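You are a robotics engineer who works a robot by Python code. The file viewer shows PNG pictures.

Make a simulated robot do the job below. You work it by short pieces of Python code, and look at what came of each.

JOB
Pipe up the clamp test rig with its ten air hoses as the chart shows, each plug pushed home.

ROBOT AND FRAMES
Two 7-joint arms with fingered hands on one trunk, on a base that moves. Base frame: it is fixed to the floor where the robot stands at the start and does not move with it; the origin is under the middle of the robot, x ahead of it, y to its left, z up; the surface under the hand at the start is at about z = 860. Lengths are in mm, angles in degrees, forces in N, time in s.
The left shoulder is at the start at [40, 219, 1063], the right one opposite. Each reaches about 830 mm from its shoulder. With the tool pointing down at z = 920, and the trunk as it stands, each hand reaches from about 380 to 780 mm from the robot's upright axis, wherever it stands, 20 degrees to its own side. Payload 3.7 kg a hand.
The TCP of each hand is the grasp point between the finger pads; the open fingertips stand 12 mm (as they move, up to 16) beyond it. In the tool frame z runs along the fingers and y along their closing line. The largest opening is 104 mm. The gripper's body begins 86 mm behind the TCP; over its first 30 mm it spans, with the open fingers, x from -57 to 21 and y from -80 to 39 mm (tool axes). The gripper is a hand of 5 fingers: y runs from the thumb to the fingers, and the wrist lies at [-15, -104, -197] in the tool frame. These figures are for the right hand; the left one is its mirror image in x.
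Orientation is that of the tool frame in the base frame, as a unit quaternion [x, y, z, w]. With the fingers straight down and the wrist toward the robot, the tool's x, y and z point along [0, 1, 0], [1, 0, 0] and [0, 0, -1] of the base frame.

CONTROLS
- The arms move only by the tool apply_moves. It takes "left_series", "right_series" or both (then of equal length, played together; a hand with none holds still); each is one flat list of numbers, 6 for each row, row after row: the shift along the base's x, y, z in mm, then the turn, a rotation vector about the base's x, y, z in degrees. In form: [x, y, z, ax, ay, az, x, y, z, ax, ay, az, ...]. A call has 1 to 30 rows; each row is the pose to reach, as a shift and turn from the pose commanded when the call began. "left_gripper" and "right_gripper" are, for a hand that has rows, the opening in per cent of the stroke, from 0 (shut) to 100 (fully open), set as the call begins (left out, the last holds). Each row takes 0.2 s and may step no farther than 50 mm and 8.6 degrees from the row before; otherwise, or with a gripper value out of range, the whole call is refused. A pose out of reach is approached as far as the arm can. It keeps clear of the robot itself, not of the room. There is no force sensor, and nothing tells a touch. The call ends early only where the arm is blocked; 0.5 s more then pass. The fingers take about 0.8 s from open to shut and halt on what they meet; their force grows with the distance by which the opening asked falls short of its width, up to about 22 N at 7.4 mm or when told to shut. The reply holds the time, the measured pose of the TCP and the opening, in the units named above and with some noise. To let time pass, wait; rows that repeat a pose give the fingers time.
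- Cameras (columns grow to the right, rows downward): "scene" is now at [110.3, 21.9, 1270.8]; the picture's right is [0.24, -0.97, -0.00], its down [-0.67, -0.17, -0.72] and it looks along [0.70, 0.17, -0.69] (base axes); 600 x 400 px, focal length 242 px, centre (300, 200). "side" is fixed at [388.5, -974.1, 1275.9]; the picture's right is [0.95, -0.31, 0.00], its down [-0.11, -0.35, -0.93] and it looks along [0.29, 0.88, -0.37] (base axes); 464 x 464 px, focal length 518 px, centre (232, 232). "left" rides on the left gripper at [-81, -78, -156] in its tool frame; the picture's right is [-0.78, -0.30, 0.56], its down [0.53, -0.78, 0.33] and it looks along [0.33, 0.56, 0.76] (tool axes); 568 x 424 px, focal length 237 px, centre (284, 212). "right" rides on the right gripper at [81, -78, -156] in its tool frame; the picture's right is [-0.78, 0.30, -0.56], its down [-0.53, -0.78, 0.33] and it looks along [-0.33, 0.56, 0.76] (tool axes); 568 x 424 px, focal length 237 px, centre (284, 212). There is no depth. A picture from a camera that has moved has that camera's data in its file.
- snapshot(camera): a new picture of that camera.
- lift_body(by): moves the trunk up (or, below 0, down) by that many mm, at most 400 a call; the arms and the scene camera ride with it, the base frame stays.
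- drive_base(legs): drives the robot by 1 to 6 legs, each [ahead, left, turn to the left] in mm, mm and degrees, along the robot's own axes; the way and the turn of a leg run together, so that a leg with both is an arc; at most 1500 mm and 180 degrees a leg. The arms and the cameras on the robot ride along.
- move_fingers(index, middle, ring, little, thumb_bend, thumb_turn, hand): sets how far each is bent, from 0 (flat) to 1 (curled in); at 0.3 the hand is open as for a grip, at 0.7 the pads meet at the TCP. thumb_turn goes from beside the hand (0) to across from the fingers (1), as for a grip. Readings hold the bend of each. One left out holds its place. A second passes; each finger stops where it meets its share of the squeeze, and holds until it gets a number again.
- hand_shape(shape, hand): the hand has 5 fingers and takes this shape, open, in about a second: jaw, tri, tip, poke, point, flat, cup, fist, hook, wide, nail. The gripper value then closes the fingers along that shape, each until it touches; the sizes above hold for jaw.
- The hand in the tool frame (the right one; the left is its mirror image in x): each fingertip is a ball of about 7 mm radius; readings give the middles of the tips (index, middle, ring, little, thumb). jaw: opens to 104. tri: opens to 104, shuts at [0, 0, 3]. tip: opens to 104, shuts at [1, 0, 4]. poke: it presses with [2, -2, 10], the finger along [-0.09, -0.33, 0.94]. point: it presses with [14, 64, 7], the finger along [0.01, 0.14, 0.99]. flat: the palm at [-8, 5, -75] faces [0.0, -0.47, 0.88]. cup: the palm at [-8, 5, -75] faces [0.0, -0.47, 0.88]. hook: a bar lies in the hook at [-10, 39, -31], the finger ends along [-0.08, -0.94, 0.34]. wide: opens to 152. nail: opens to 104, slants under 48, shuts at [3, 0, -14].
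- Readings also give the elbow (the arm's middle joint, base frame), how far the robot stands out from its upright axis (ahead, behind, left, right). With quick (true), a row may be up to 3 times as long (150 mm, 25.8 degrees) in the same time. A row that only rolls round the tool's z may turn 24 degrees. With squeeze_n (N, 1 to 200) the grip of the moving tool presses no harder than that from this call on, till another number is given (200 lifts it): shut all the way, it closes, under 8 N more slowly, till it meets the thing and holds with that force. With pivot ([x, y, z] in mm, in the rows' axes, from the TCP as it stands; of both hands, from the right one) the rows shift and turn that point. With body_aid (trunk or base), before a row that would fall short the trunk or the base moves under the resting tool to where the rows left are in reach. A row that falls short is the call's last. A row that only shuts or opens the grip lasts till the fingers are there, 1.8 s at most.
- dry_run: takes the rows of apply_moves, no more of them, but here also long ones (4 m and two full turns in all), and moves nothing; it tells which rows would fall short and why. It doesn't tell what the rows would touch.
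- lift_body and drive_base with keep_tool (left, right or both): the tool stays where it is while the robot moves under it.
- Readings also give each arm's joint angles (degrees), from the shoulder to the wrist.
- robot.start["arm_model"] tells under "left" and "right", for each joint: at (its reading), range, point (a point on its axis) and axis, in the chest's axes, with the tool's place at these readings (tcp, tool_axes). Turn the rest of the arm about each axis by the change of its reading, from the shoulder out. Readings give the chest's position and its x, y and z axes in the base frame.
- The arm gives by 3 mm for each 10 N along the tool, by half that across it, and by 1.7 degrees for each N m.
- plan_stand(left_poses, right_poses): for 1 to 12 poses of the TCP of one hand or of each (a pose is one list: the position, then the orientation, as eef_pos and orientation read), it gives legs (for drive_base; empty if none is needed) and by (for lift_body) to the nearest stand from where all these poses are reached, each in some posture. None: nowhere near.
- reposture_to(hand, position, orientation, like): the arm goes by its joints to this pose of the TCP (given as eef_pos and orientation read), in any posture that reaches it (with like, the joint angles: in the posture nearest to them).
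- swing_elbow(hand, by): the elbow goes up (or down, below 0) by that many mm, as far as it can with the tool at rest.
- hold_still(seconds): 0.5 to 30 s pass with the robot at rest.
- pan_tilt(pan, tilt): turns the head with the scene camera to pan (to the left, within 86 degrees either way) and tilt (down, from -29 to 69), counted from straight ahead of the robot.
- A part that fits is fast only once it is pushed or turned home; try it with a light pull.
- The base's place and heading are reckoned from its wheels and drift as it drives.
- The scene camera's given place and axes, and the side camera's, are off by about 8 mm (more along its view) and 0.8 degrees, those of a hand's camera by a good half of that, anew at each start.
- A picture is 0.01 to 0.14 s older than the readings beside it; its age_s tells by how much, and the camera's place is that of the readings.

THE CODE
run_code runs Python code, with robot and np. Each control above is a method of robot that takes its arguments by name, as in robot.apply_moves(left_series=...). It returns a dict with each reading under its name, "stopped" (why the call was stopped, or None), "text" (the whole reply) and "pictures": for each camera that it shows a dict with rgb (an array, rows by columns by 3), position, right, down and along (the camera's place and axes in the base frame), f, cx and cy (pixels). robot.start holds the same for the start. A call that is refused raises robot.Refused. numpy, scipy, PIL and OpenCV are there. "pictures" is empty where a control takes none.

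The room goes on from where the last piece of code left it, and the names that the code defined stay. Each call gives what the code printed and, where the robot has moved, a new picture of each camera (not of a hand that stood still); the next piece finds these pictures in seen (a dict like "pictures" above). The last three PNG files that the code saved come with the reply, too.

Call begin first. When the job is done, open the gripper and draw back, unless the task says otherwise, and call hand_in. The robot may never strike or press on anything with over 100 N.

Request:
begin()

```text
The code runs in /workdir/runs/start0.
clock: 0.0
left_eef_pos: [485.3, 203.5, 1092.8]
left_orientation: [0.707, 0.707, 0.0, 0.0]
left_opening: 103.3
left_shape: jaw
left_bend: [0.3, 0.3, 0.3, 0.3, 0.3, 0.97]
left_fingertips: [[-6.4, 58.1, 3.8], [11.3, 59.4, 4.0], [27.7, 59.4, -0.7], [42.7, 57.2, -19.6], [0.4, -58.4, 2.2]]
left_joint angles: [91.1, 38.8, -43.9, 103.8, 66.1, -115.3, 48.2]
left_elbow: [293.8, 405.4, 1081.0]
right_eef_pos: [573.8, -175.1, 1118.7]
right_orientation: [0.707, 0.707, -0.001, -0.001]
right_opening: 103.5
right_shape: jaw
right_bend: [0.3, 0.3, 0.3, 0.3, 0.3, 0.97]
right_fingertips: [[5.6, 57.4, 2.7], [-10.7, 59.3, 3.6], [-27.7, 59.2, 0.3], [-42.8, 57.5, -19.1], [-0.8, -59.4, 2.4]]
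right_joint angles: [104.6, 30.8, -62.8, 78.4, -112.2, 100.2, -139.1]
right_elbow: [310.4, -365.5, 1142.8]
trunk travel left (down, up): [-300.0, 171.0]
robot x, y, heading: [1.7, 2.5, 0.1]
stands out: [651.0, 398.0, 486.0, 445.0]
chest position: [1.8, 0.9, 1061.9]
chest axes: [[1.0, 0.0, -0.0023], [0.0, 1.0, -0.0002], [0.0023, 0.0002, 1.0]]
head pan, tilt: [13.9, 43.6]
at 0 s; pictures: scene, right, left, side
```

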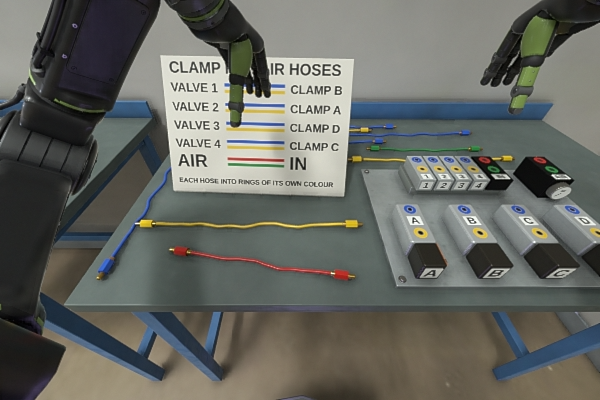

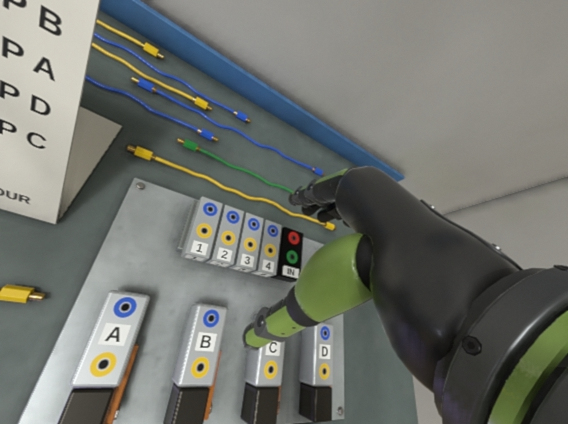

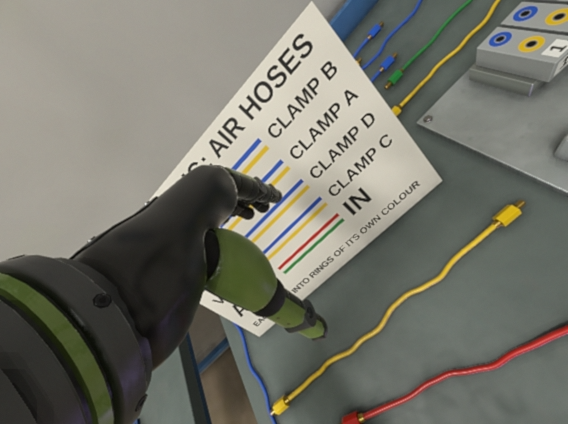

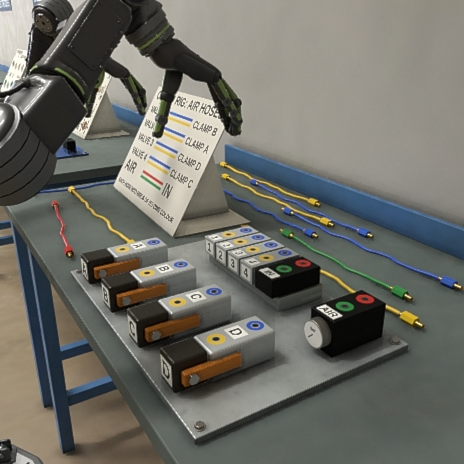

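```python
import os, json, time
from PIL import Image
import cv2
print(os.getcwd(), os.listdir('.'))
s=robot.start
print(s.keys())
print(s['arm_model'])
for k,p in s['pictures'].items():
    print(k,{a:b for a,b in p.items() if a!='rgb'})
def up(p,name,box=None,z=2):
    im=Image.fromarray(p['rgb'])
    if box: im=im.crop(box)
    im=im.resize((int(im.width*z),int(im.height*z)),Image.LANCZOS)
    im.save(name)
up(s['pictures']['scene'],'a.png',None,2.5)
up(s['pictures']['side'],'b.png',None,2.5)
print([m for m in dir(robot) if not m.startswith('_')])
```

```text
/workdir/runs/start0 ['now.json', '.link', '.new', '.mark', '.shown', 'printed.txt', 'pics']
dict_keys(['stopped', 'text', 'clock', 'left_eef_pos', 'left_orientation', 'left_opening', 'left_shape', 'left_bend', 'left_fingertips', 'left_joint angles', 'left_elbow', 'right_eef_pos', 'right_orientation', 'right_opening', 'right_shape', 'right_bend', 'right_fingertips', 'right_joint angles', 'right_elbow', 'trunk travel left (down, up)', 'robot x, y, heading', 'stands out', 'chest position', 'chest axes', 'head pan, tilt', 'pictures', 'arm_model'])
{'left': {'at': [91.1, 38.8, -43.88, 103.8, 66.13, -115.32, 48.24], 'range': [[-66.0, 170.0], [-23.0, 147.0], [-147.0, 147.0], [2.0, 144.0], [-164.0, 164.0], [-115.0, 115.0], [-172.0, 172.0]], 'point': [[37.6, 150.4, 0.7], [37.6, 218.9, 0.7], [111.8, 278.5, 2.3], [293.1, 406.9, 20.7], [331.0, 353.3, 90.5], [374.9, 219.0, 230.8], [408.2, 219.0, 187.0]], 'axis': [[0.0, -1.0, -0.0002], [-0.0214, -0.0002, 0.9998], [-0.7792, -0.6266, -0.0168], [0.4664, -0.5616, -0.6835], [-0.2209, 0.6742, -0.7047], [-0.5945, -0.6659, -0.4507], [-0.6044, 0.0005, 0.7967]], 'slides': [False, False, False, False, False, False, False], 'tcp': [480.0, 204.0, 33.9], 'tool_axes': [[0.0003, 1.0, -0.0003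], [1.0, -0.0003, 0.0033], [0.0033, -0.0003, -1.0]]}, 'right': {'at': [104.6, 30.82, -62.76, 78.37, -112.19, 100.22, -139.08], 'range': [[-66.0, 170.0], [-23.0, 147.0], [-147.0, 147.0], [2.0, 144.0], [-164.0, 164.0], [-115.0, 115.0], [-172.0, 172.0]], 'point': [[37.6, -150.9, 0.6], [37.6, -219.4, 0.6], [116.6, -268.1, 21.4], [307.5, -366.6, 81.0], [368.0, -319.4, 138.4], [464.5, -191.0, 256.1], [497.8, -191.0, 212.3]], 'axis': [[0.0, -1.0, -0.0002], [0.2543, 0.0002, -0.9671], [0.8306, -0.5124, 0.2183], [-0.4528, -0.3932, 0.8002], [0.485, 0.6445, 0.5911], [-0.5218, 0.7557, -0.3958], [0.6046, 0.0002, -0.7965]], 'slides': [False, False, False, False, False, False, False], 'tcp': [569.6, -176.0, 59.3], 'tool_axes': [[0.0, 1.0, 0.0002], [1.0, 0.0, 0.0035], [0.0035, 0.0002, -1.0]]}}
scene {'position': array([ 110.3,   21.9, 1270.8]), 'right': array([ 2.408e-01, -9.706e-01, -3.000e-04]), 'down': array([-0.6707, -0.1662, -0.7229]), 'along': array([ 0.7016,  0.1743, -0.6909]), 'f': 242.5, 'cx': 300.0, 'cy': 200.0, 'age_s': 0.023}
right {'position': array([ 496.9,  -93.9, 1274.7]), 'right': array([ 0.2965, -0.7758,  0.5571]), 'down': array([-0.7777, -0.5346, -0.3306]), 'along': array([ 0.5543, -0.3352, -0.7617]), 'f': 236.7, 'cx': 284.0, 'cy': 212.0, 'age_s': 0.041}
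left {'position': array([ 408. ,  124.6, 1249.7]), 'right': array([-0.2974, -0.7765, -0.5554]), 'down': array([-0.7775,  0.5347, -0.3312]), 'along': array([ 0.5541,  0.3333, -0.7628]), 'f': 236.7, 'cx': 284.0, 'cy': 212.0, 'age_s': 0.037}
side {'position': array([ 388.5, -974.1, 1275.9]), 'right': array([ 0.9513, -0.3083,  0.    ]), 'down': array([-0.1133, -0.3496, -0.93  ]), 'along': array([ 0.2867,  0.8847, -0.3675]), 'f': 518.5, 'cx': 232.0, 'cy': 232.0, 'age_s': 0.071}
['Refused', 'start']
at 0 s; pictures: a.png, b.png
```

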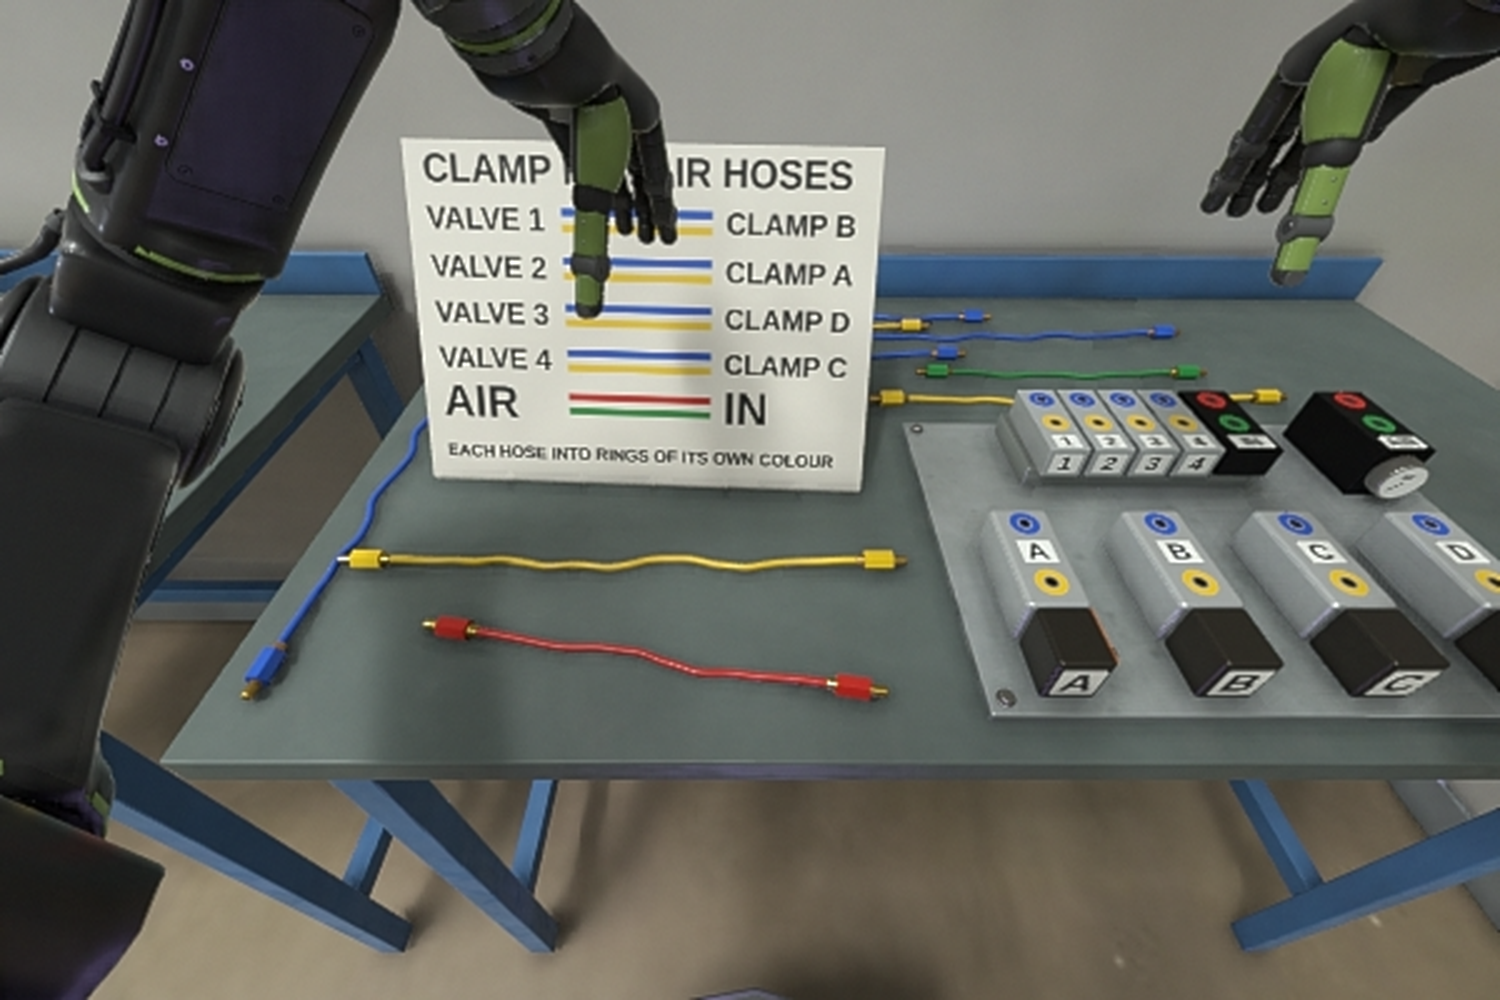

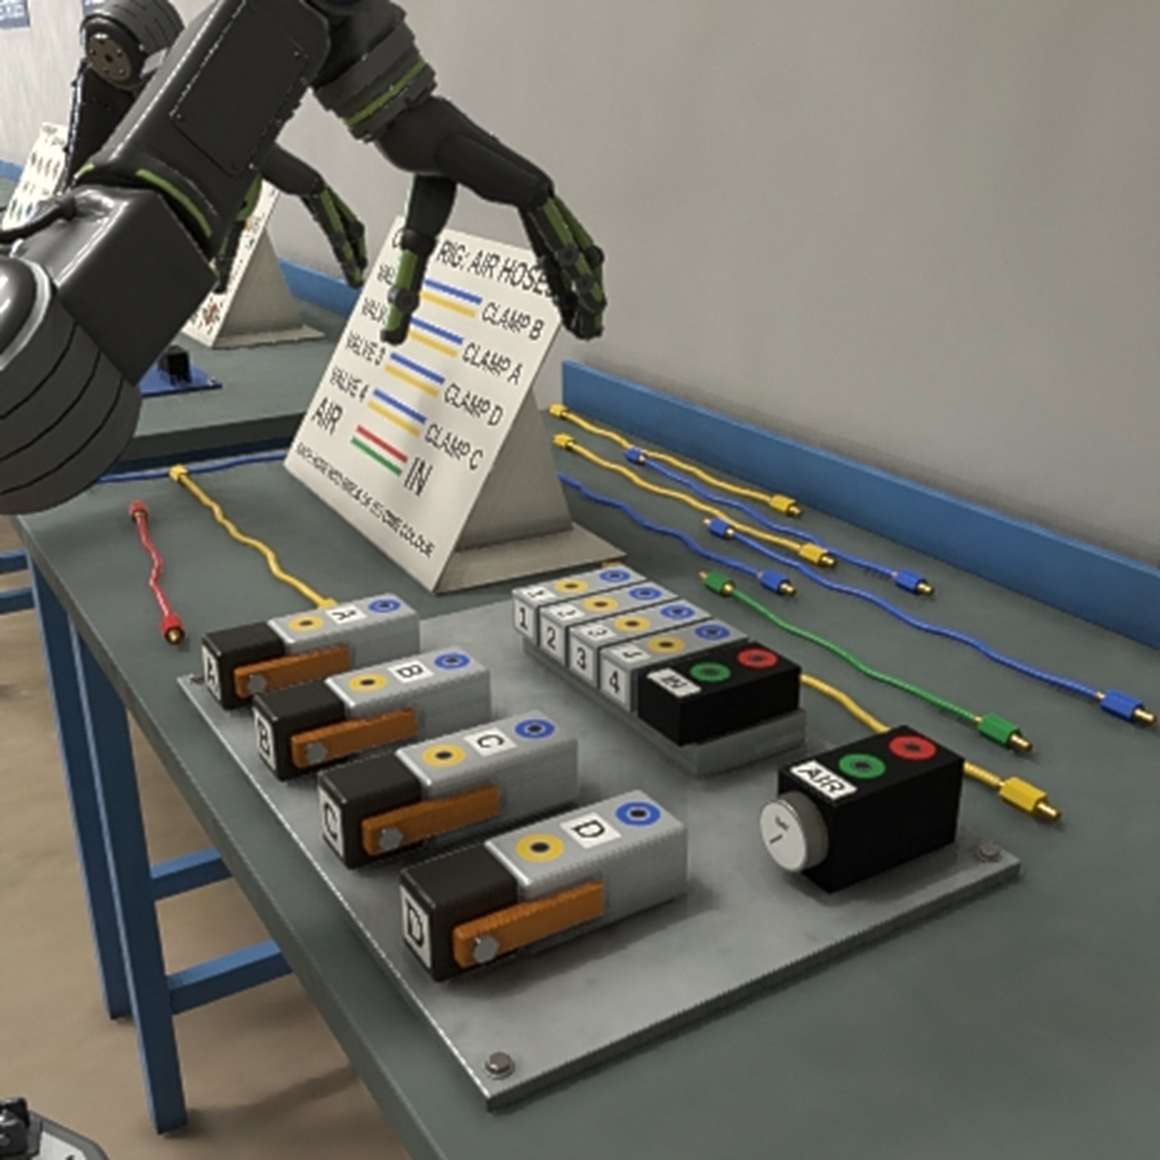

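```python
lib = r'''
import numpy as np, cv2, pickle, os, time
from PIL import Image, ImageDraw
from scipy.spatial.transform import Rotation as Rot
np.set_printoptions(precision=1,suppress=True,linewidth=160)
def ray(p,u,v):
    d=p['along']+p['right']*(u-p['cx'])/p['f']+p['down']*(v-p['cy'])/p['f']
    return d/np.linalg.norm(d)
def bp(p,u,v,z):
    d=ray(p,u,v); t=(z-p['position'][2])/d[2]
    return p['position']+t*d
def proj(p,X):
    d=np.asarray(X,float)-p['position']
    zz=d@p['along']
    return np.stack([p['cx']+p['f']*(d@p['right'])/zz,p['cy']+p['f']*(d@p['down'])/zz],-1)
def tri(obs):
    A=np.zeros((3,3));b=np.zeros(3)
    for p,u,v in obs:
        d=ray(p,u,v);M=np.eye(3)-np.outer(d,d);A+=M;b+=M@p['position']
    X=np.linalg.solve(A,b)
    return X,[np.linalg.norm(proj(p,X)-[u,v]) for p,u,v in obs]
def up(p,name,box=None,z=2,grid=0,marks=None):
    im=Image.fromarray(p['rgb'])
    x0=y0=0
    if box:
        box=[int(round(b)) for b in box]; im=im.crop(box); x0,y0=box[:2]
    w,h=im.size
    im=im.resize((int(w*z),int(h*z)),Image.BICUBIC)
    d=ImageDraw.Draw(im)
    if grid:
        for x in range((x0//grid+1)*grid,x0+w,grid):
            d.line([((x-x0)*z,0),((x-x0)*z,8)],fill=(255,0,255)); d.text(((x-x0)*z+2,8),str(x),fill=(255,0,255))
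        for y in range((y0//grid+1)*grid,y0+h,grid):
            d.line([(0,(y-y0)*z),(8,(y-y0)*z)],fill=(255,0,255)); d.text((10,(y-y0)*z-5),str(y),fill=(255,0,255))
    if marks is not None:
        for m in marks:
            x=(m[0]-x0)*z;y=(m[1]-y0)*z
            d.line([(x-4,y),(x+4,y)],fill=(255,0,255)); d.line([(x,y-4),(x,y+4)],fill=(255,0,255))
    if name: im.save(name)
    return im
'''
open('lib.py','w').write(lib); exec(lib)
P0=s['pictures']
sc=P0['scene']; sd=P0['side']
for n,a,b in [('Ablue',(1025/2.5,523/2.5),(384/2.5,605/2.5)),('Ayel',(1051/2.5,582/2.5),(306/2.5,623/2.5)),('Cblue',(1295/2.5,523/2.5),(534/2.5,728/2.5)),('1blue',(1042/2.5,399/2.5),(615/2.5,575/2.5)),('AIRred',(1348/2.5,400/2.5),(911/2.5,747/2.5)),('INred',(1212/2.5,399/2.5),(758/2.5,658/2.5)),('redplug',(853/2.5,687/2.5),(171/2.5,625/2.5)),('green',(1187/2.5,372/2.5),(999/2.5,729/2.5)),('platecorner',(995/2.5,714/2.5),(178/2.5,679/2.5))]:
    print(n,tri([(sc,*a),(sd,*b)]))
r=robot.pan_tilt(pan=-20,tilt=45)
print(r['text']); print(r['pictures'].keys())
p=robot.snapshot(camera='scene'); print(p.keys())
```

```text
Ablue (array([ 514.1, -114.8,  911.7]), [np.float64(3.7131850429827455), np.float64(4.3435353523298295)])
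Ayel (array([ 455.5, -129.3,  910.9]), [np.float64(4.756905003178401), np.float64(5.25262036656867)])
Cblue (array([ 564.2, -331.1,  914.3]), [np.float64(3.457086586976018), np.float64(4.955582896132225)])
1blue (array([ 683.1, -140.1,  925.4]), [np.float64(2.18542073365754), np.float64(2.938333498118894)])
AIRred (array([ 750.4, -436.3,  927.3]), [np.float64(1.9156390378914447), np.float64(3.3997234376358643)])
INred (array([ 720.6, -305.2,  926.8]), [np.float64(1.935831906735377), np.float64(3.0049075629841298)])
redplug (array([361.1,   5.6, 865.4]), [np.float64(6.523540087424954), np.float64(6.1893187320006975)])
green (array([ 876.7, -345.6,  870.7]), [np.float64(1.7615193428355003), np.float64(3.209294759253892)])
platecorner (array([363.3, -95.5, 865.8]), [np.float64(6.5190849487539815), np.float64(6.450748094894734)])
clock: 1.4
left_eef_pos: [485.5, 203.5, 1092.7]
left_orientation: [0.707, 0.707, -0.001, 0.001]
left_opening: 103.3
left_shape: jaw
left_bend: [0.3, 0.3, 0.3, 0.3, 0.3, 0.97]
left_fingertips: [[-6.4, 58.1, 3.8], [11.3, 59.4, 4.0], [27.7, 59.4, -0.7], [42.7, 57.2, -19.6], [0.4, -58.4, 2.2]]
left_joint angles: [91.1, 38.8, -43.9, 103.7, 66.1, -115.3, 48.2]
left_elbow: [293.8, 405.4, 1081.0]
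right_eef_pos: [574.0, -175.1, 1118.6]
right_orientation: [0.707, 0.707, -0.001, -0.001]
right_opening: 103.5
right_shape: jaw
right_bend: [0.3, 0.3, 0.3, 0.3, 0.3, 0.97]
right_fingertips: [[5.6, 57.4, 2.7], [-10.7, 59.3, 3.6], [-27.7, 59.2, 0.3], [-42.8, 57.5, -19.1], [-0.8, -59.4, 2.4]]
right_joint angles: [104.6, 30.8, -62.8, 78.2, -112.2, 100.2, -139.2]
right_elbow: [310.4, -365.5, 1142.8]
trunk travel left (down, up): [-300.0, 171.0]
robot x, y, heading: [1.7, 2.5, 0.1]
stands out: [651.0, 398.0, 486.0, 444.0]
chest position: [1.8, 0.9, 1061.9]
chest axes: [[1.0, 0.0, -0.0023], [0.0, 1.0, -0.0002], [0.0023, 0.0002, 1.0]]
head pan, tilt: [-19.9, 45.0]
dict_keys([])
dict_keys(['stopped', 'text', 'taken', 'pictures'])
at 1 s; pictures: scene, side
```

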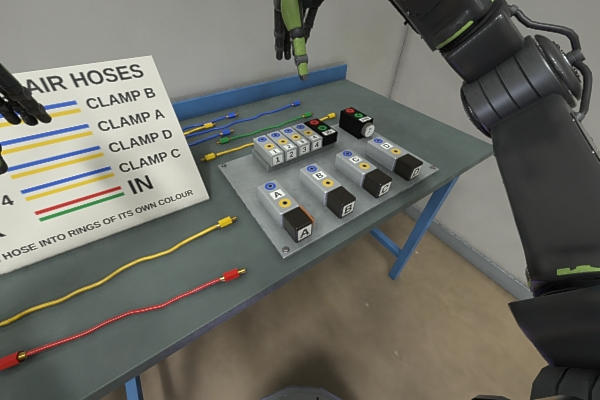

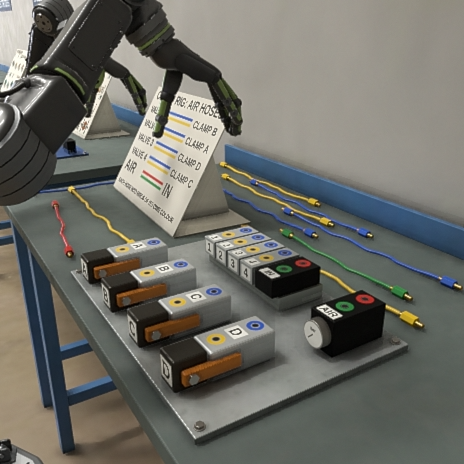

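```python
S1=seen['scene']
def snap(c): return robot.snapshot(camera=c)['pictures'][c]
for n,(u,v) in dict(frontleft=(163/2.5,762/2.5),frontmid=(1400/2.5,762/2.5),backright=(1358/2.5,301/2.5),chartL=(434/2.5,478/2.5),chartR=(862/2.5,491/2.5)).items():
    print(n,bp(sc,u,v,860))
print('frontright',bp(S1,493,152,860),'backright',bp(S1,346,80,860))
r=robot.lift_body(by=160)
robot.pan_tilt(pan=0,tilt=69)
a=snap('scene'); up(a,'a.png',None,2)
robot.pan_tilt(pan=0,tilt=35)
b=snap('scene'); up(b,'b.png',None,2.5)
print(r['text'])
```

```text
frontleft [183.4 448.8 860. ]
frontmid [ 384.5 -362.1  860. ]
backright [1163.1 -651.9  860. ]
chartL [481.5 446.1 860. ]
chartR [566.9  20.4 860. ]
frontright [ 482.3 -775.7  860. ] backright [1160.7 -642.6  860. ]
clock: 3.9
left_eef_pos: [484.9, 204.0, 1253.4]
left_orientation: [0.707, 0.707, -0.001, 0.0]
left_opening: 103.3
left_shape: jaw
left_bend: [0.3, 0.3, 0.3, 0.3, 0.3, 0.97]
left_fingertips: [[-6.4, 58.1, 3.8], [11.3, 59.4, 4.0], [27.7, 59.4, -0.7], [42.7, 57.2, -19.6], [0.4, -58.4, 2.2]]
left_joint angles: [91.5, 38.9, -44.0, 103.8, 66.5, -115.4, 48.4]
left_elbow: [294.4, 407.7, 1243.5]
right_eef_pos: [574.4, -175.9, 1277.9]
right_orientation: [0.707, 0.707, -0.001, -0.001]
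right_opening: 103.5
right_shape: jaw
right_bend: [0.3, 0.3, 0.3, 0.3, 0.3, 0.97]
right_fingertips: [[5.6, 57.4, 2.7], [-10.7, 59.3, 3.6], [-27.7, 59.2, 0.3], [-42.8, 57.5, -19.1], [-0.8, -59.4, 2.4]]
right_joint angles: [105.0, 30.9, -62.9, 78.4, -111.9, 100.3, -139.0]
right_elbow: [309.4, -367.0, 1301.7]
trunk travel left (down, up): [-460.0, 11.0]
robot x, y, heading: [1.7, 2.5, 0.1]
stands out: [651.0, 299.0, 487.0, 445.0]
chest position: [2.8, 0.0, 1220.0]
chest axes: [[1.0, 0.0, -0.0032], [0.0, 1.0, -0.0002], [0.0032, 0.0002, 1.0]]
head pan, tilt: [-20.0, 45.0]
at 7 s; pictures: scene, right, left, side, a.png, b.png
```

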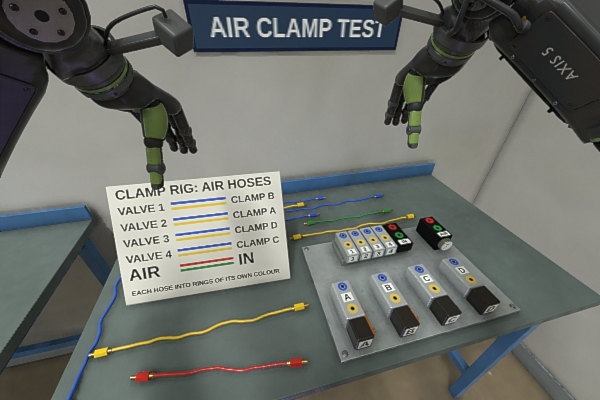

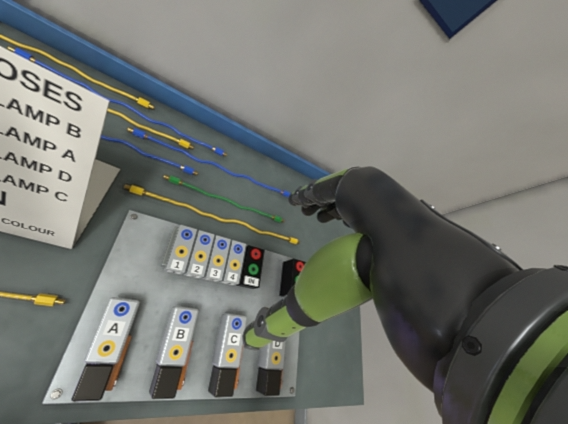

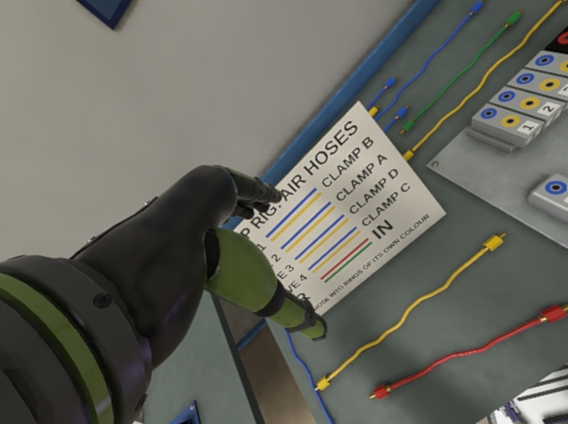

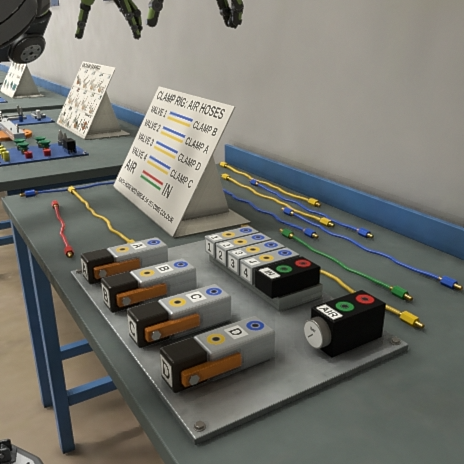

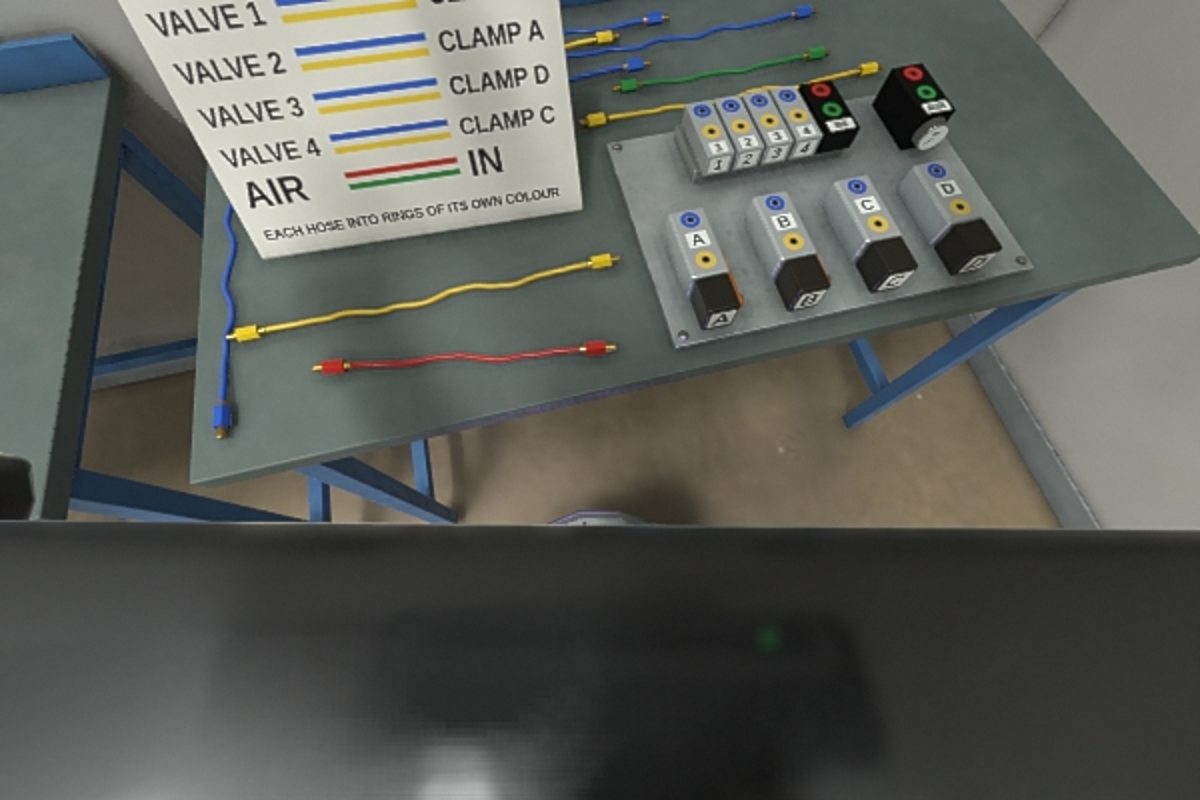

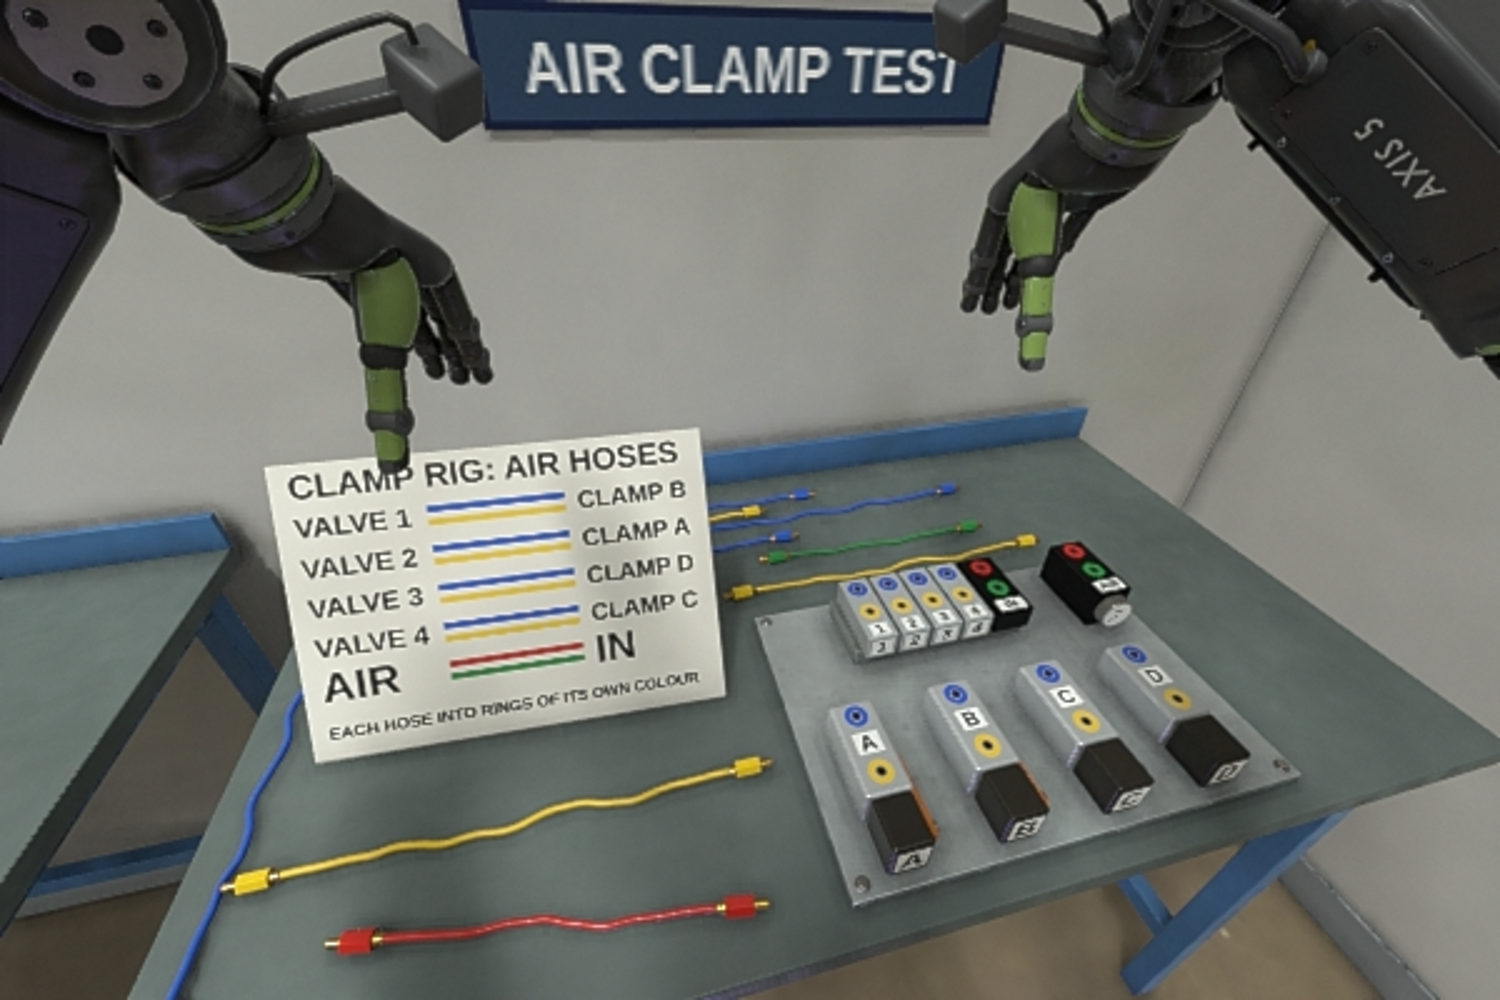

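```python
lib2 = r'''
from scipy.optimize import least_squares
AM=robot.start['arm_model']
ST={}
def upd(r):
    if isinstance(r,dict) and 'right_eef_pos' in r:
        ST.update({k:v for k,v in r.items() if k not in('pictures',)})
    return r
def snap(c):
    p=robot.snapshot(camera=c)['pictures'][c]
    p['cam']=c
    return p
def pose(h):
    return np.array(ST[h+'_eef_pos'],float),Rot.from_quat(ST[h+'_orientation']).as_matrix()
def chest():
    return np.array(ST['chest position'],float),np.array(ST['chest axes'],float).T
_AM={h:dict(at=np.array(AM[h]['at']),pt=np.array(AM[h]['point']),ax=np.array(AM[h]['axis'])/np.linalg.norm(AM[h]['axis'],axis=1)[:,None],tcp=np.array(AM[h]['tcp']),R=np.array(AM[h]['tool_axes']).T,rng=np.array(AM[h]['range'])) for h in('left','right')}
def _rod(a,t):
    c,s_=np.cos(t),np.sin(t);x,y,z=a;C=1-c
    return np.array([[c+x*x*C,x*y*C-z*s_,x*z*C+y*s_],[y*x*C+z*s_,c+y*y*C,y*z*C-x*s_],[z*x*C-y*s_,z*y*C+x*s_,c+z*z*C]])
def fk(h,q,ch=None,full=False):
    m=_AM[h];cp,cR=ch if ch is not None else chest()
    R=cR.copy();t=cp.copy();pts=[];axs=[]
    for i in range(7):
        pts.append(R@m['pt'][i]+t);axs.append(R@m['ax'][i])
        Ri=_rod(m['ax'][i],np.radians(q[i]-m['at'][i]))
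        t=t+R@(m['pt'][i]-Ri@m['pt'][i]);R=R@Ri
    if full: return R@m['tcp']+t,R@m['R'],np.array(pts),np.array(axs)
    return R@m['tcp']+t,R@m['R']
def rv(R): return np.degrees(Rot.from_matrix(R).as_rotvec())
def RV(v): return Rot.from_rotvec(np.radians(np.asarray(v,float))).as_matrix()
def ik1(h,P,R,q0,ch=None,it=60,marg=3):
    m=_AM[h];q=np.array(q0,float);lo=m['rng'][:,0]+marg;hi=m['rng'][:,1]-marg
    q=np.clip(q,lo,hi)
    for k in range(it):
        p,r,pts,axs=fk(h,q,ch,True)
        e=np.r_[P-p,np.radians(rv(R@r.T))*200]
        if np.linalg.norm(e)<0.05: break
        J=np.vstack([np.cross(axs,p-pts).T,axs.T*200])
        free=np.ones(7,bool)
        for _ in range(3):
            Jf=J*free
            dq=Jf.T@np.linalg.solve(Jf@Jf.T+100*np.eye(6),e)
            bad=((q<=lo+1e-6)&(dq<0))|((q>=hi-1e-6)&(dq>0))
            if not bad.any(): break
            free&=~bad
        dq=np.degrees(dq);mx=np.abs(dq).max()
        if mx>20: dq*=20/mx
        q=np.clip(q+dq,lo,hi)
    p,r,pts,axs=fk(h,q,ch,True)
    return q,np.linalg.norm(np.r_[P-p,np.radians(rv(R@r.T))*200]),pts
def ikall(h,P,R,ch=None,n=30,seed=0):
    m=_AM[h];rs=np.random.RandomState(seed);out=[]
    for k in range(n):
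        q0=rs.uniform(m['rng'][:,0],m['rng'][:,1]); q0[0]=rs.uniform(0,130);q0[1]=rs.uniform(0,70)
        q,e,pts=ik1(h,P,R,q0,ch)
        if e<1:
            mg=np.minimum(q-m['rng'][:,0],m['rng'][:,1]-q).min()
            out.append((mg,q,pts[3],pts[5]))
    out.sort(key=lambda a:-a[0])
    return out
PHI=13.5
TR=RV([0,0,PHI])
def W(u,v=None,z=None):
    return TR@(np.array([u,v,z],float) if v is not None else np.asarray(u,float))
def T(X): return np.asarray(X,float)@TR
R_DOWN=np.array([[0,1,0],[1,0,0],[0,0,-1.]]).T
def quat(R): return [float(a) for a in Rot.from_matrix(R).as_quat()]
def show(h=None):
    for hh in ([h] if h else ['left','right']):
        P,R=pose(hh)
        print(hh,'T',T(P),'z',np.round(T(R[:,2]),2).tolist(),'y',np.round(T(R[:,1]),2).tolist(),'open',ST[hh+'_opening'],'q',ST[hh+'_joint angles'],'elb',T(ST[hh+'_elbow']))
'''
open('lib2.py','w').write(lib2); exec(lib2)
upd(robot.hold_still(seconds=0.5))
for h in ('left','right'):
    print(fk(h,ST[h+'_joint angles'])[0],pose(h)[0])
print('base front',bp(a,300,256,200),bp(a,300,256,300))
z=867
for n,uv in dict(blue_a=(803,494),yel_b=(752,512),blue_c=(947,490),blue_d=(786,537),greenL=(776,557),greenR=(968,526),yelL=(740,592),yelR=(1025,541),yelFL=(252,881),yelFR=(748,766),redL=(355,941),redR=(740,907)).items():
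    print(n,T(bp(b,uv[0]/2.5,uv[1]/2.5,z)))
print('side')
for n,uv in dict(y1L=(558,410),y1R=(785,505),b2L=(637,456),b2R=(910,581),y3L=(565,441),y3R=(815,553),b4L=(720,527),b4R=(1123,704),b5R=(773,581),gL=(716,582),gR=(999,729),yR=(1024,795),redL=(139,510),redR=(171,625),yelFL=(178,472)).items():
    print(n,T(bp(sd,uv[0]/2.5,uv[1]/2.5,z)))
X,e=tri([(b,698/2.5,429/2.5),(seen['side'],235,106)]);print('chart top right',T(X),e)
X,e=tri([(b,265/2.5,467/2.5),(seen['side'],159,86)]);print('chart top left',T(X),e)
X,e=tri([(b,725/2.5,696/2.5),(seen['side'],174,236)]);print('chart bot right',T(X),e)
print('foot',T(bp(sd,627/2.5,553/2.5,862)), T(bp(sd,566/2.5,525/2.5,862)))
```

```text
[ 481.5  204.  1254.9] [ 485.   204.6 1252.7]
[ 571.3 -176.7 1279.9] [ 574.7 -176.1 1279. ]
base front [254.6   0.  200. ] [240.3   0.  300. ]
blue_a [ 906.2 -308.   867. ]
yel_b [ 876.8 -213.3  867. ]
blue_c [ 861.  -547.5  867. ]
blue_d [ 802.8 -248.3  867. ]
greenL [ 761.7 -221.2  867. ]
greenR [ 763.2 -530.6  867. ]
yelL [ 703.1 -154.4  867. ]
yelR [ 710.  -594.8  867. ]
yelFL [451.9 337.9 867. ]
yelFR [ 455.4 -106.9  867. ]
redL [382.1 238.  867. ]
redR [333.2 -71.  867. ]
side
y1L [976.4 366.5 867. ]
y1R [973.3 -87.7 867. ]
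b2L [944.8 137.1 867. ]
b2R [ 930.3 -304.7  867. ]
y3L [907.8 234.1 867. ]
y3R [ 906.7 -209.5  867. ]
b4L [ 876.7 -107.4  867. ]
b4R [ 888.8 -549.9  867. ]
b5R [ 830.2 -243.5  867. ]
gL [ 787.1 -219.8  867. ]
gR [ 787.3 -530.5  867. ]
yR [ 734.8 -597.   867. ]
redL [415.1 235.2 867. ]
redR [364.6 -69.2 867. ]
yelFL [484.1 345.7 867. ]
chart top right [ 720.4 -112.5 1119.7] [np.float64(2.1343611687528354), np.float64(2.960435738132774)]
chart top left [ 746.8  330.  1119. ] [np.float64(2.6907669025464513), np.float64(2.5107317415817927)]
chart bot right [ 566.6 -104.6  857.1] [np.float64(4.534103577444056), np.float64(6.00451987342183)]
foot [ 768.9 -109.4  862. ] [761.3 -13.  862. ]
at 7 s; pictures: scene, side
```

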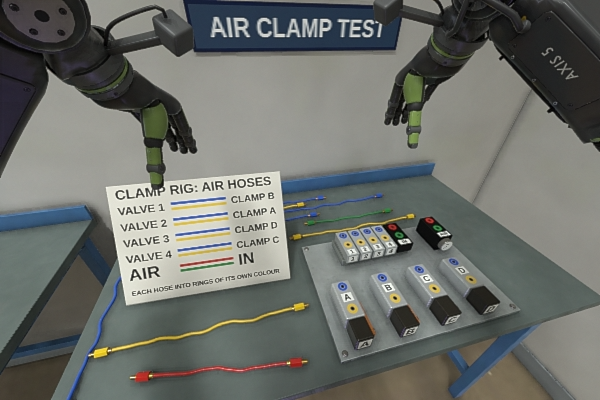

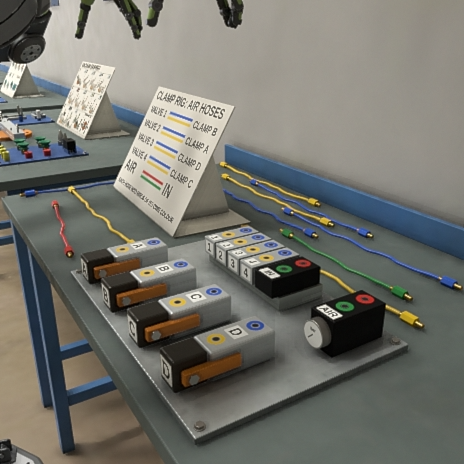

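```python
r=upd(robot.drive_base(legs=[[0,0,13.4],[0,-380,0]]))
print(r['text'])
robot.pan_tilt(pan=0,tilt=45)
show()
```

```text
clock: 10.6
left_eef_pos: [509.5, -52.8, 1254.5]
left_orientation: [0.62, 0.785, -0.002, 0.0]
left_opening: 103.3
left_shape: jaw
left_bend: [0.3, 0.3, 0.3, 0.3, 0.3, 0.97]
left_fingertips: [[-6.4, 58.1, 3.8], [11.3, 59.4, 4.0], [27.7, 59.4, -0.7], [42.7, 57.2, -19.6], [0.4, -58.4, 2.2]]
left_joint angles: [91.6, 38.9, -44.0, 103.7, 66.5, -115.5, 48.3]
left_elbow: [279.8, 98.5, 1245.5]
right_eef_pos: [685.3, -402.6, 1280.3]
right_orientation: [0.619, 0.785, -0.002, 0.001]
right_opening: 103.5
right_shape: jaw
right_bend: [0.3, 0.3, 0.3, 0.3, 0.3, 0.97]
right_fingertips: [[5.6, 57.4, 2.7], [-10.7, 59.3, 3.6], [-27.7, 59.2, 0.3], [-42.8, 57.5, -19.1], [-0.8, -59.4, 2.4]]
right_joint angles: [105.1, 30.8, -62.9, 78.3, -111.9, 100.4, -139.1]
right_elbow: [471.6, -652.4, 1302.6]
trunk travel left (down, up): [-458.0, 13.0]
robot x, y, heading: [87.0, -368.7, 13.5]
stands out: [651.0, 299.0, 489.0, 442.0]
chest position: [90.6, -364.7, 1220.8]
chest axes: [[0.9725, 0.2327, -0.0031], [-0.2328, 0.9725, -0.0025], [0.0024, 0.0031, 1.0]]
head pan, tilt: [0.0, 35.1]
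left T [ 483.1 -170.3 1254.5] z [-0.0, -0.0, -1.0] y [1.0, -0.0, -0.0] open 103.3 q [91.6, 38.9, -44.0, 103.7, 66.5, -115.5, 48.3] elb [ 295.1   30.5 1245.5]
right T [ 572.4 -551.5 1280.3] z [-0.0, -0.0, -1.0] y [1.0, -0.0, -0.0] open 103.5 q [105.1, 30.8, -62.9, 78.3, -111.9, 100.4, -139.1] elb [ 306.3 -744.5 1302.6]
at 12 s; pictures: scene, right, left, side
```

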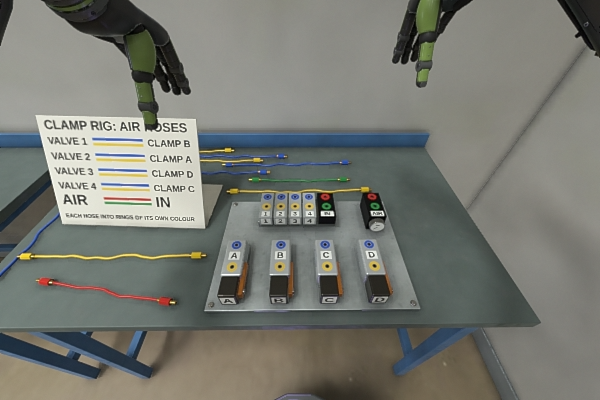

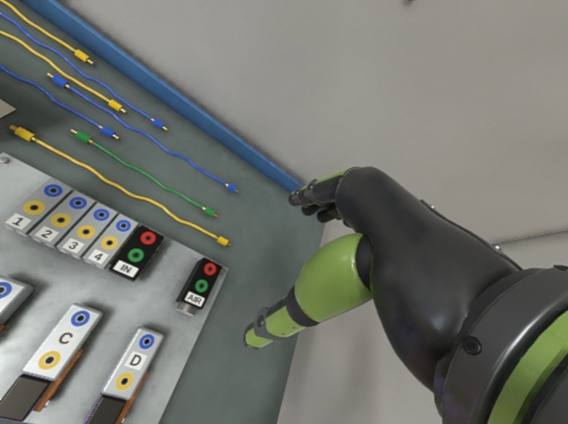

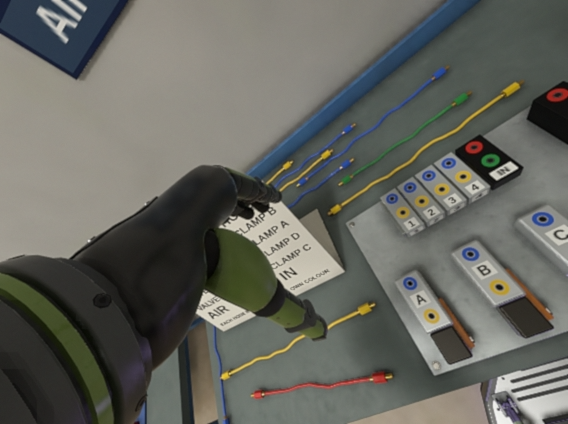

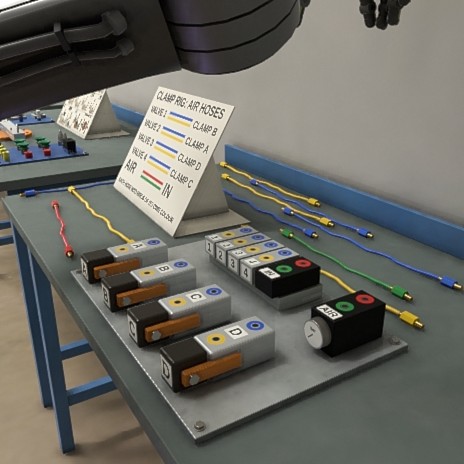

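```python
lib3 = r'''
def poseT(h):
    P,R=pose(h); return T(P),TR.T@R
RD=R_DOWN
def Rx(a): return RV([a,0,0])
def Ry(a): return RV([0,a,0])
def Rz(a): return RV([0,0,a])
def mkrows(starts,ways,step=40,astep=7,pivots=None):
    """ways: {hand:[(P,R),...]} in table frame, same number for each hand. returns absolute poses per row"""
    hs=list(ways);out={h:[] for h in hs};cur=dict(starts)
    for k in range(len(ways[hs[0]])):
        n=1
        for h in hs:
            P,R=ways[h][k];P0,R0=cur[h]
            n=max(n,int(np.ceil(np.linalg.norm(np.asarray(P)-P0)/step)),int(np.ceil(np.linalg.norm(rv(R@R0.T))/astep)))
        for h in hs:
            P,R=ways[h][k];P=np.asarray(P,float);P0,R0=cur[h];w=rv(R@R0.T)
            for i in range(1,n+1): out[h].append((P0+(P-P0)*i/n,RV(w*i/n)@R0))
            cur[h]=(P,R)
    return out
def flat(start,rows):
    P0,R0=start;o=[]
    for P,R in rows: o+=list(W(P-P0))+list(W(rv(R@R0.T)))
    return [round(float(x),3) for x in o]
CMD={}
def sync(h=None):
    for hh in ([h] if h else ['left','right']): CMD[hh]=poseT(hh)
def play(ways,step=40,astep=7,grip=None,squeeze=None,aid=None,quiet=False):
    rows=mkrows({h:CMD[h] for h in ways},ways,step,astep)
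    n=len(next(iter(rows.values())));r=None
    for i in range(0,n,30):
        kw={}
        for h in ways:
            kw[h+'_series']=flat(CMD[h],rows[h][i:i+30])
            if grip is not None and i==0:
                g=grip.get(h) if isinstance(grip,dict) else grip
                if g is not None: kw[h+'_gripper']=float(g)
        if squeeze is not None and i==0: kw['squeeze_n']=squeeze
        if aid: kw['body_aid']=aid
        r=upd(robot.apply_moves(**kw))
        for h in ways: CMD[h]=rows[h][i:i+30][-1]
        if r['stopped']:
            print('STOPPED',r['stopped']); 
            for h in ways: sync(h)
            raise RuntimeError('stopped: '+str(r['stopped']))
    for h in ways:
        P,R=poseT(h);e=P-CMD[h][0];ea=rv(R@CMD[h][1].T)
        if not quiet and (np.linalg.norm(e)>3 or np.linalg.norm(ea)>1.5): print(h,'pose error',e,ea)
    return r
def mv(h,P=None,R=None,**k):
    return play({h:[(CMD[h][0] if P is None else np.asarray(P,float),CMD[h][1] if R is None else R)]},**k)
def rel(h,d,**k): return mv(h,CMD[h][0]+np.asarray(d,float),None,**k)
def dry(h,ways,step=40,astep=7):
    rows=mkrows({h:CMD[h]},{h:ways},150,25)[h][:30]
    r=robot.dry_run(**{h+'_series':flat(CMD[h],rows)})
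    return r['text']
def repost(h,P,R,like=None):
    kw=dict(hand=h,position=[float(a) for a in W(P)],orientation=quat(TR@R))
    if like is not None: kw['like']=[float(a) for a in like]
    r=upd(robot.reposture_to(**kw))
    if r['stopped']: print('STOPPED',r['stopped']);sync(h)
    else: CMD[h]=(np.asarray(P,float),R)
    return r
def ikT(h,P,R,ch=None,n=20):
    return ikall(h,W(P),TR@R,ch,n)
def chT(u,v,z,yaw=0): return (W(u,v,z),TR@Rz(yaw))
def shape(h,s): return upd(robot.hand_shape(shape=s,hand=h))
'''
open('lib3.py','w').write(lib3); exec(lib3)
sync()
r=shape('right','tip'); print(r['right_bend'],r['right_fingertips'],r['right_opening'])
r=shape('left','tip')
r=play({'right':[(np.array([480,-450,1230.]),RD)],'left':[(np.array([480,-200,1230.]),RD)]},grip=25)
print(r['text'])
print(r['pictures'].keys())
robot.pan_tilt(pan=0,tilt=25)
up(snap('scene'),'a.png',(150,50,450,300),4)
```

```text
[0.31, 0.9, 0.92, 0.92, 0.33, 0.97] [[0.0, 58.0, 2.4], [-9.0, -3.7, -42.9], [-24.8, -8.3, -49.9], [-35.9, -9.6, -55.5], [-0.8, -59.4, 2.4]] 97.6
right pose error [ 1.1 -3.3  1.4] [ 0.1  0.1 -0.1]
left pose error [-0.2 -5.   0.5] [-0.2  0.  -0.1]
clock: 15.8
left_eef_pos: [514.4, -87.3, 1230.5]
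left_orientation: [0.62, 0.785, -0.001, 0.001]
left_opening: 24.1
left_shape: tip
left_bend: [0.59, 0.93, 0.95, 0.97, 0.61, 1.0]
left_fingertips: [[0.2, 19.8, 4.1], [9.0, -3.9, -47.2], [25.2, -7.1, -55.0], [37.2, -6.9, -62.0], [-0.5, -20.5, 2.5]]
left_joint angles: [94.3, 39.3, -52.9, 107.3, 69.4, -110.3, 56.1]
left_elbow: [278.0, 97.7, 1252.7]
right_eef_pos: [573.6, -328.5, 1231.4]
right_orientation: [0.62, 0.785, 0.0, -0.001]
right_opening: 24.0
right_shape: tip
right_bend: [0.59, 0.93, 0.95, 0.96, 0.61, 1.0]
right_fingertips: [[-0.9, 19.8, 4.9], [-8.3, -4.6, -47.2], [-25.5, -6.9, -54.8], [-36.4, -9.3, -62.1], [-0.1, -21.0, 2.6]]
right_joint angles: [108.3, 28.5, -72.3, 102.2, -104.5, 101.5, -110.3]
right_elbow: [468.6, -637.2, 1316.0]
left joints allow a turn about the tool's z of: [130.0, -120.0]
right joints allow a turn about the tool's z of: [110.0, -50.0]
trunk travel left (down, up): [-458.0, 13.0]
robot x, y, heading: [87.0, -369.0, 13.5]
stands out: [527.0, 300.0, 485.0, 422.0]
chest position: [90.1, -366.7, 1220.5]
chest axes: [[0.9726, 0.2326, -0.0028], [-0.2326, 0.9726, -0.0004], [0.0026, 0.001, 1.0]]
head pan, tilt: [0.0, 45.0]
dict_keys([])
at 17 s; pictures: scene, right, left, side, a.png
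```

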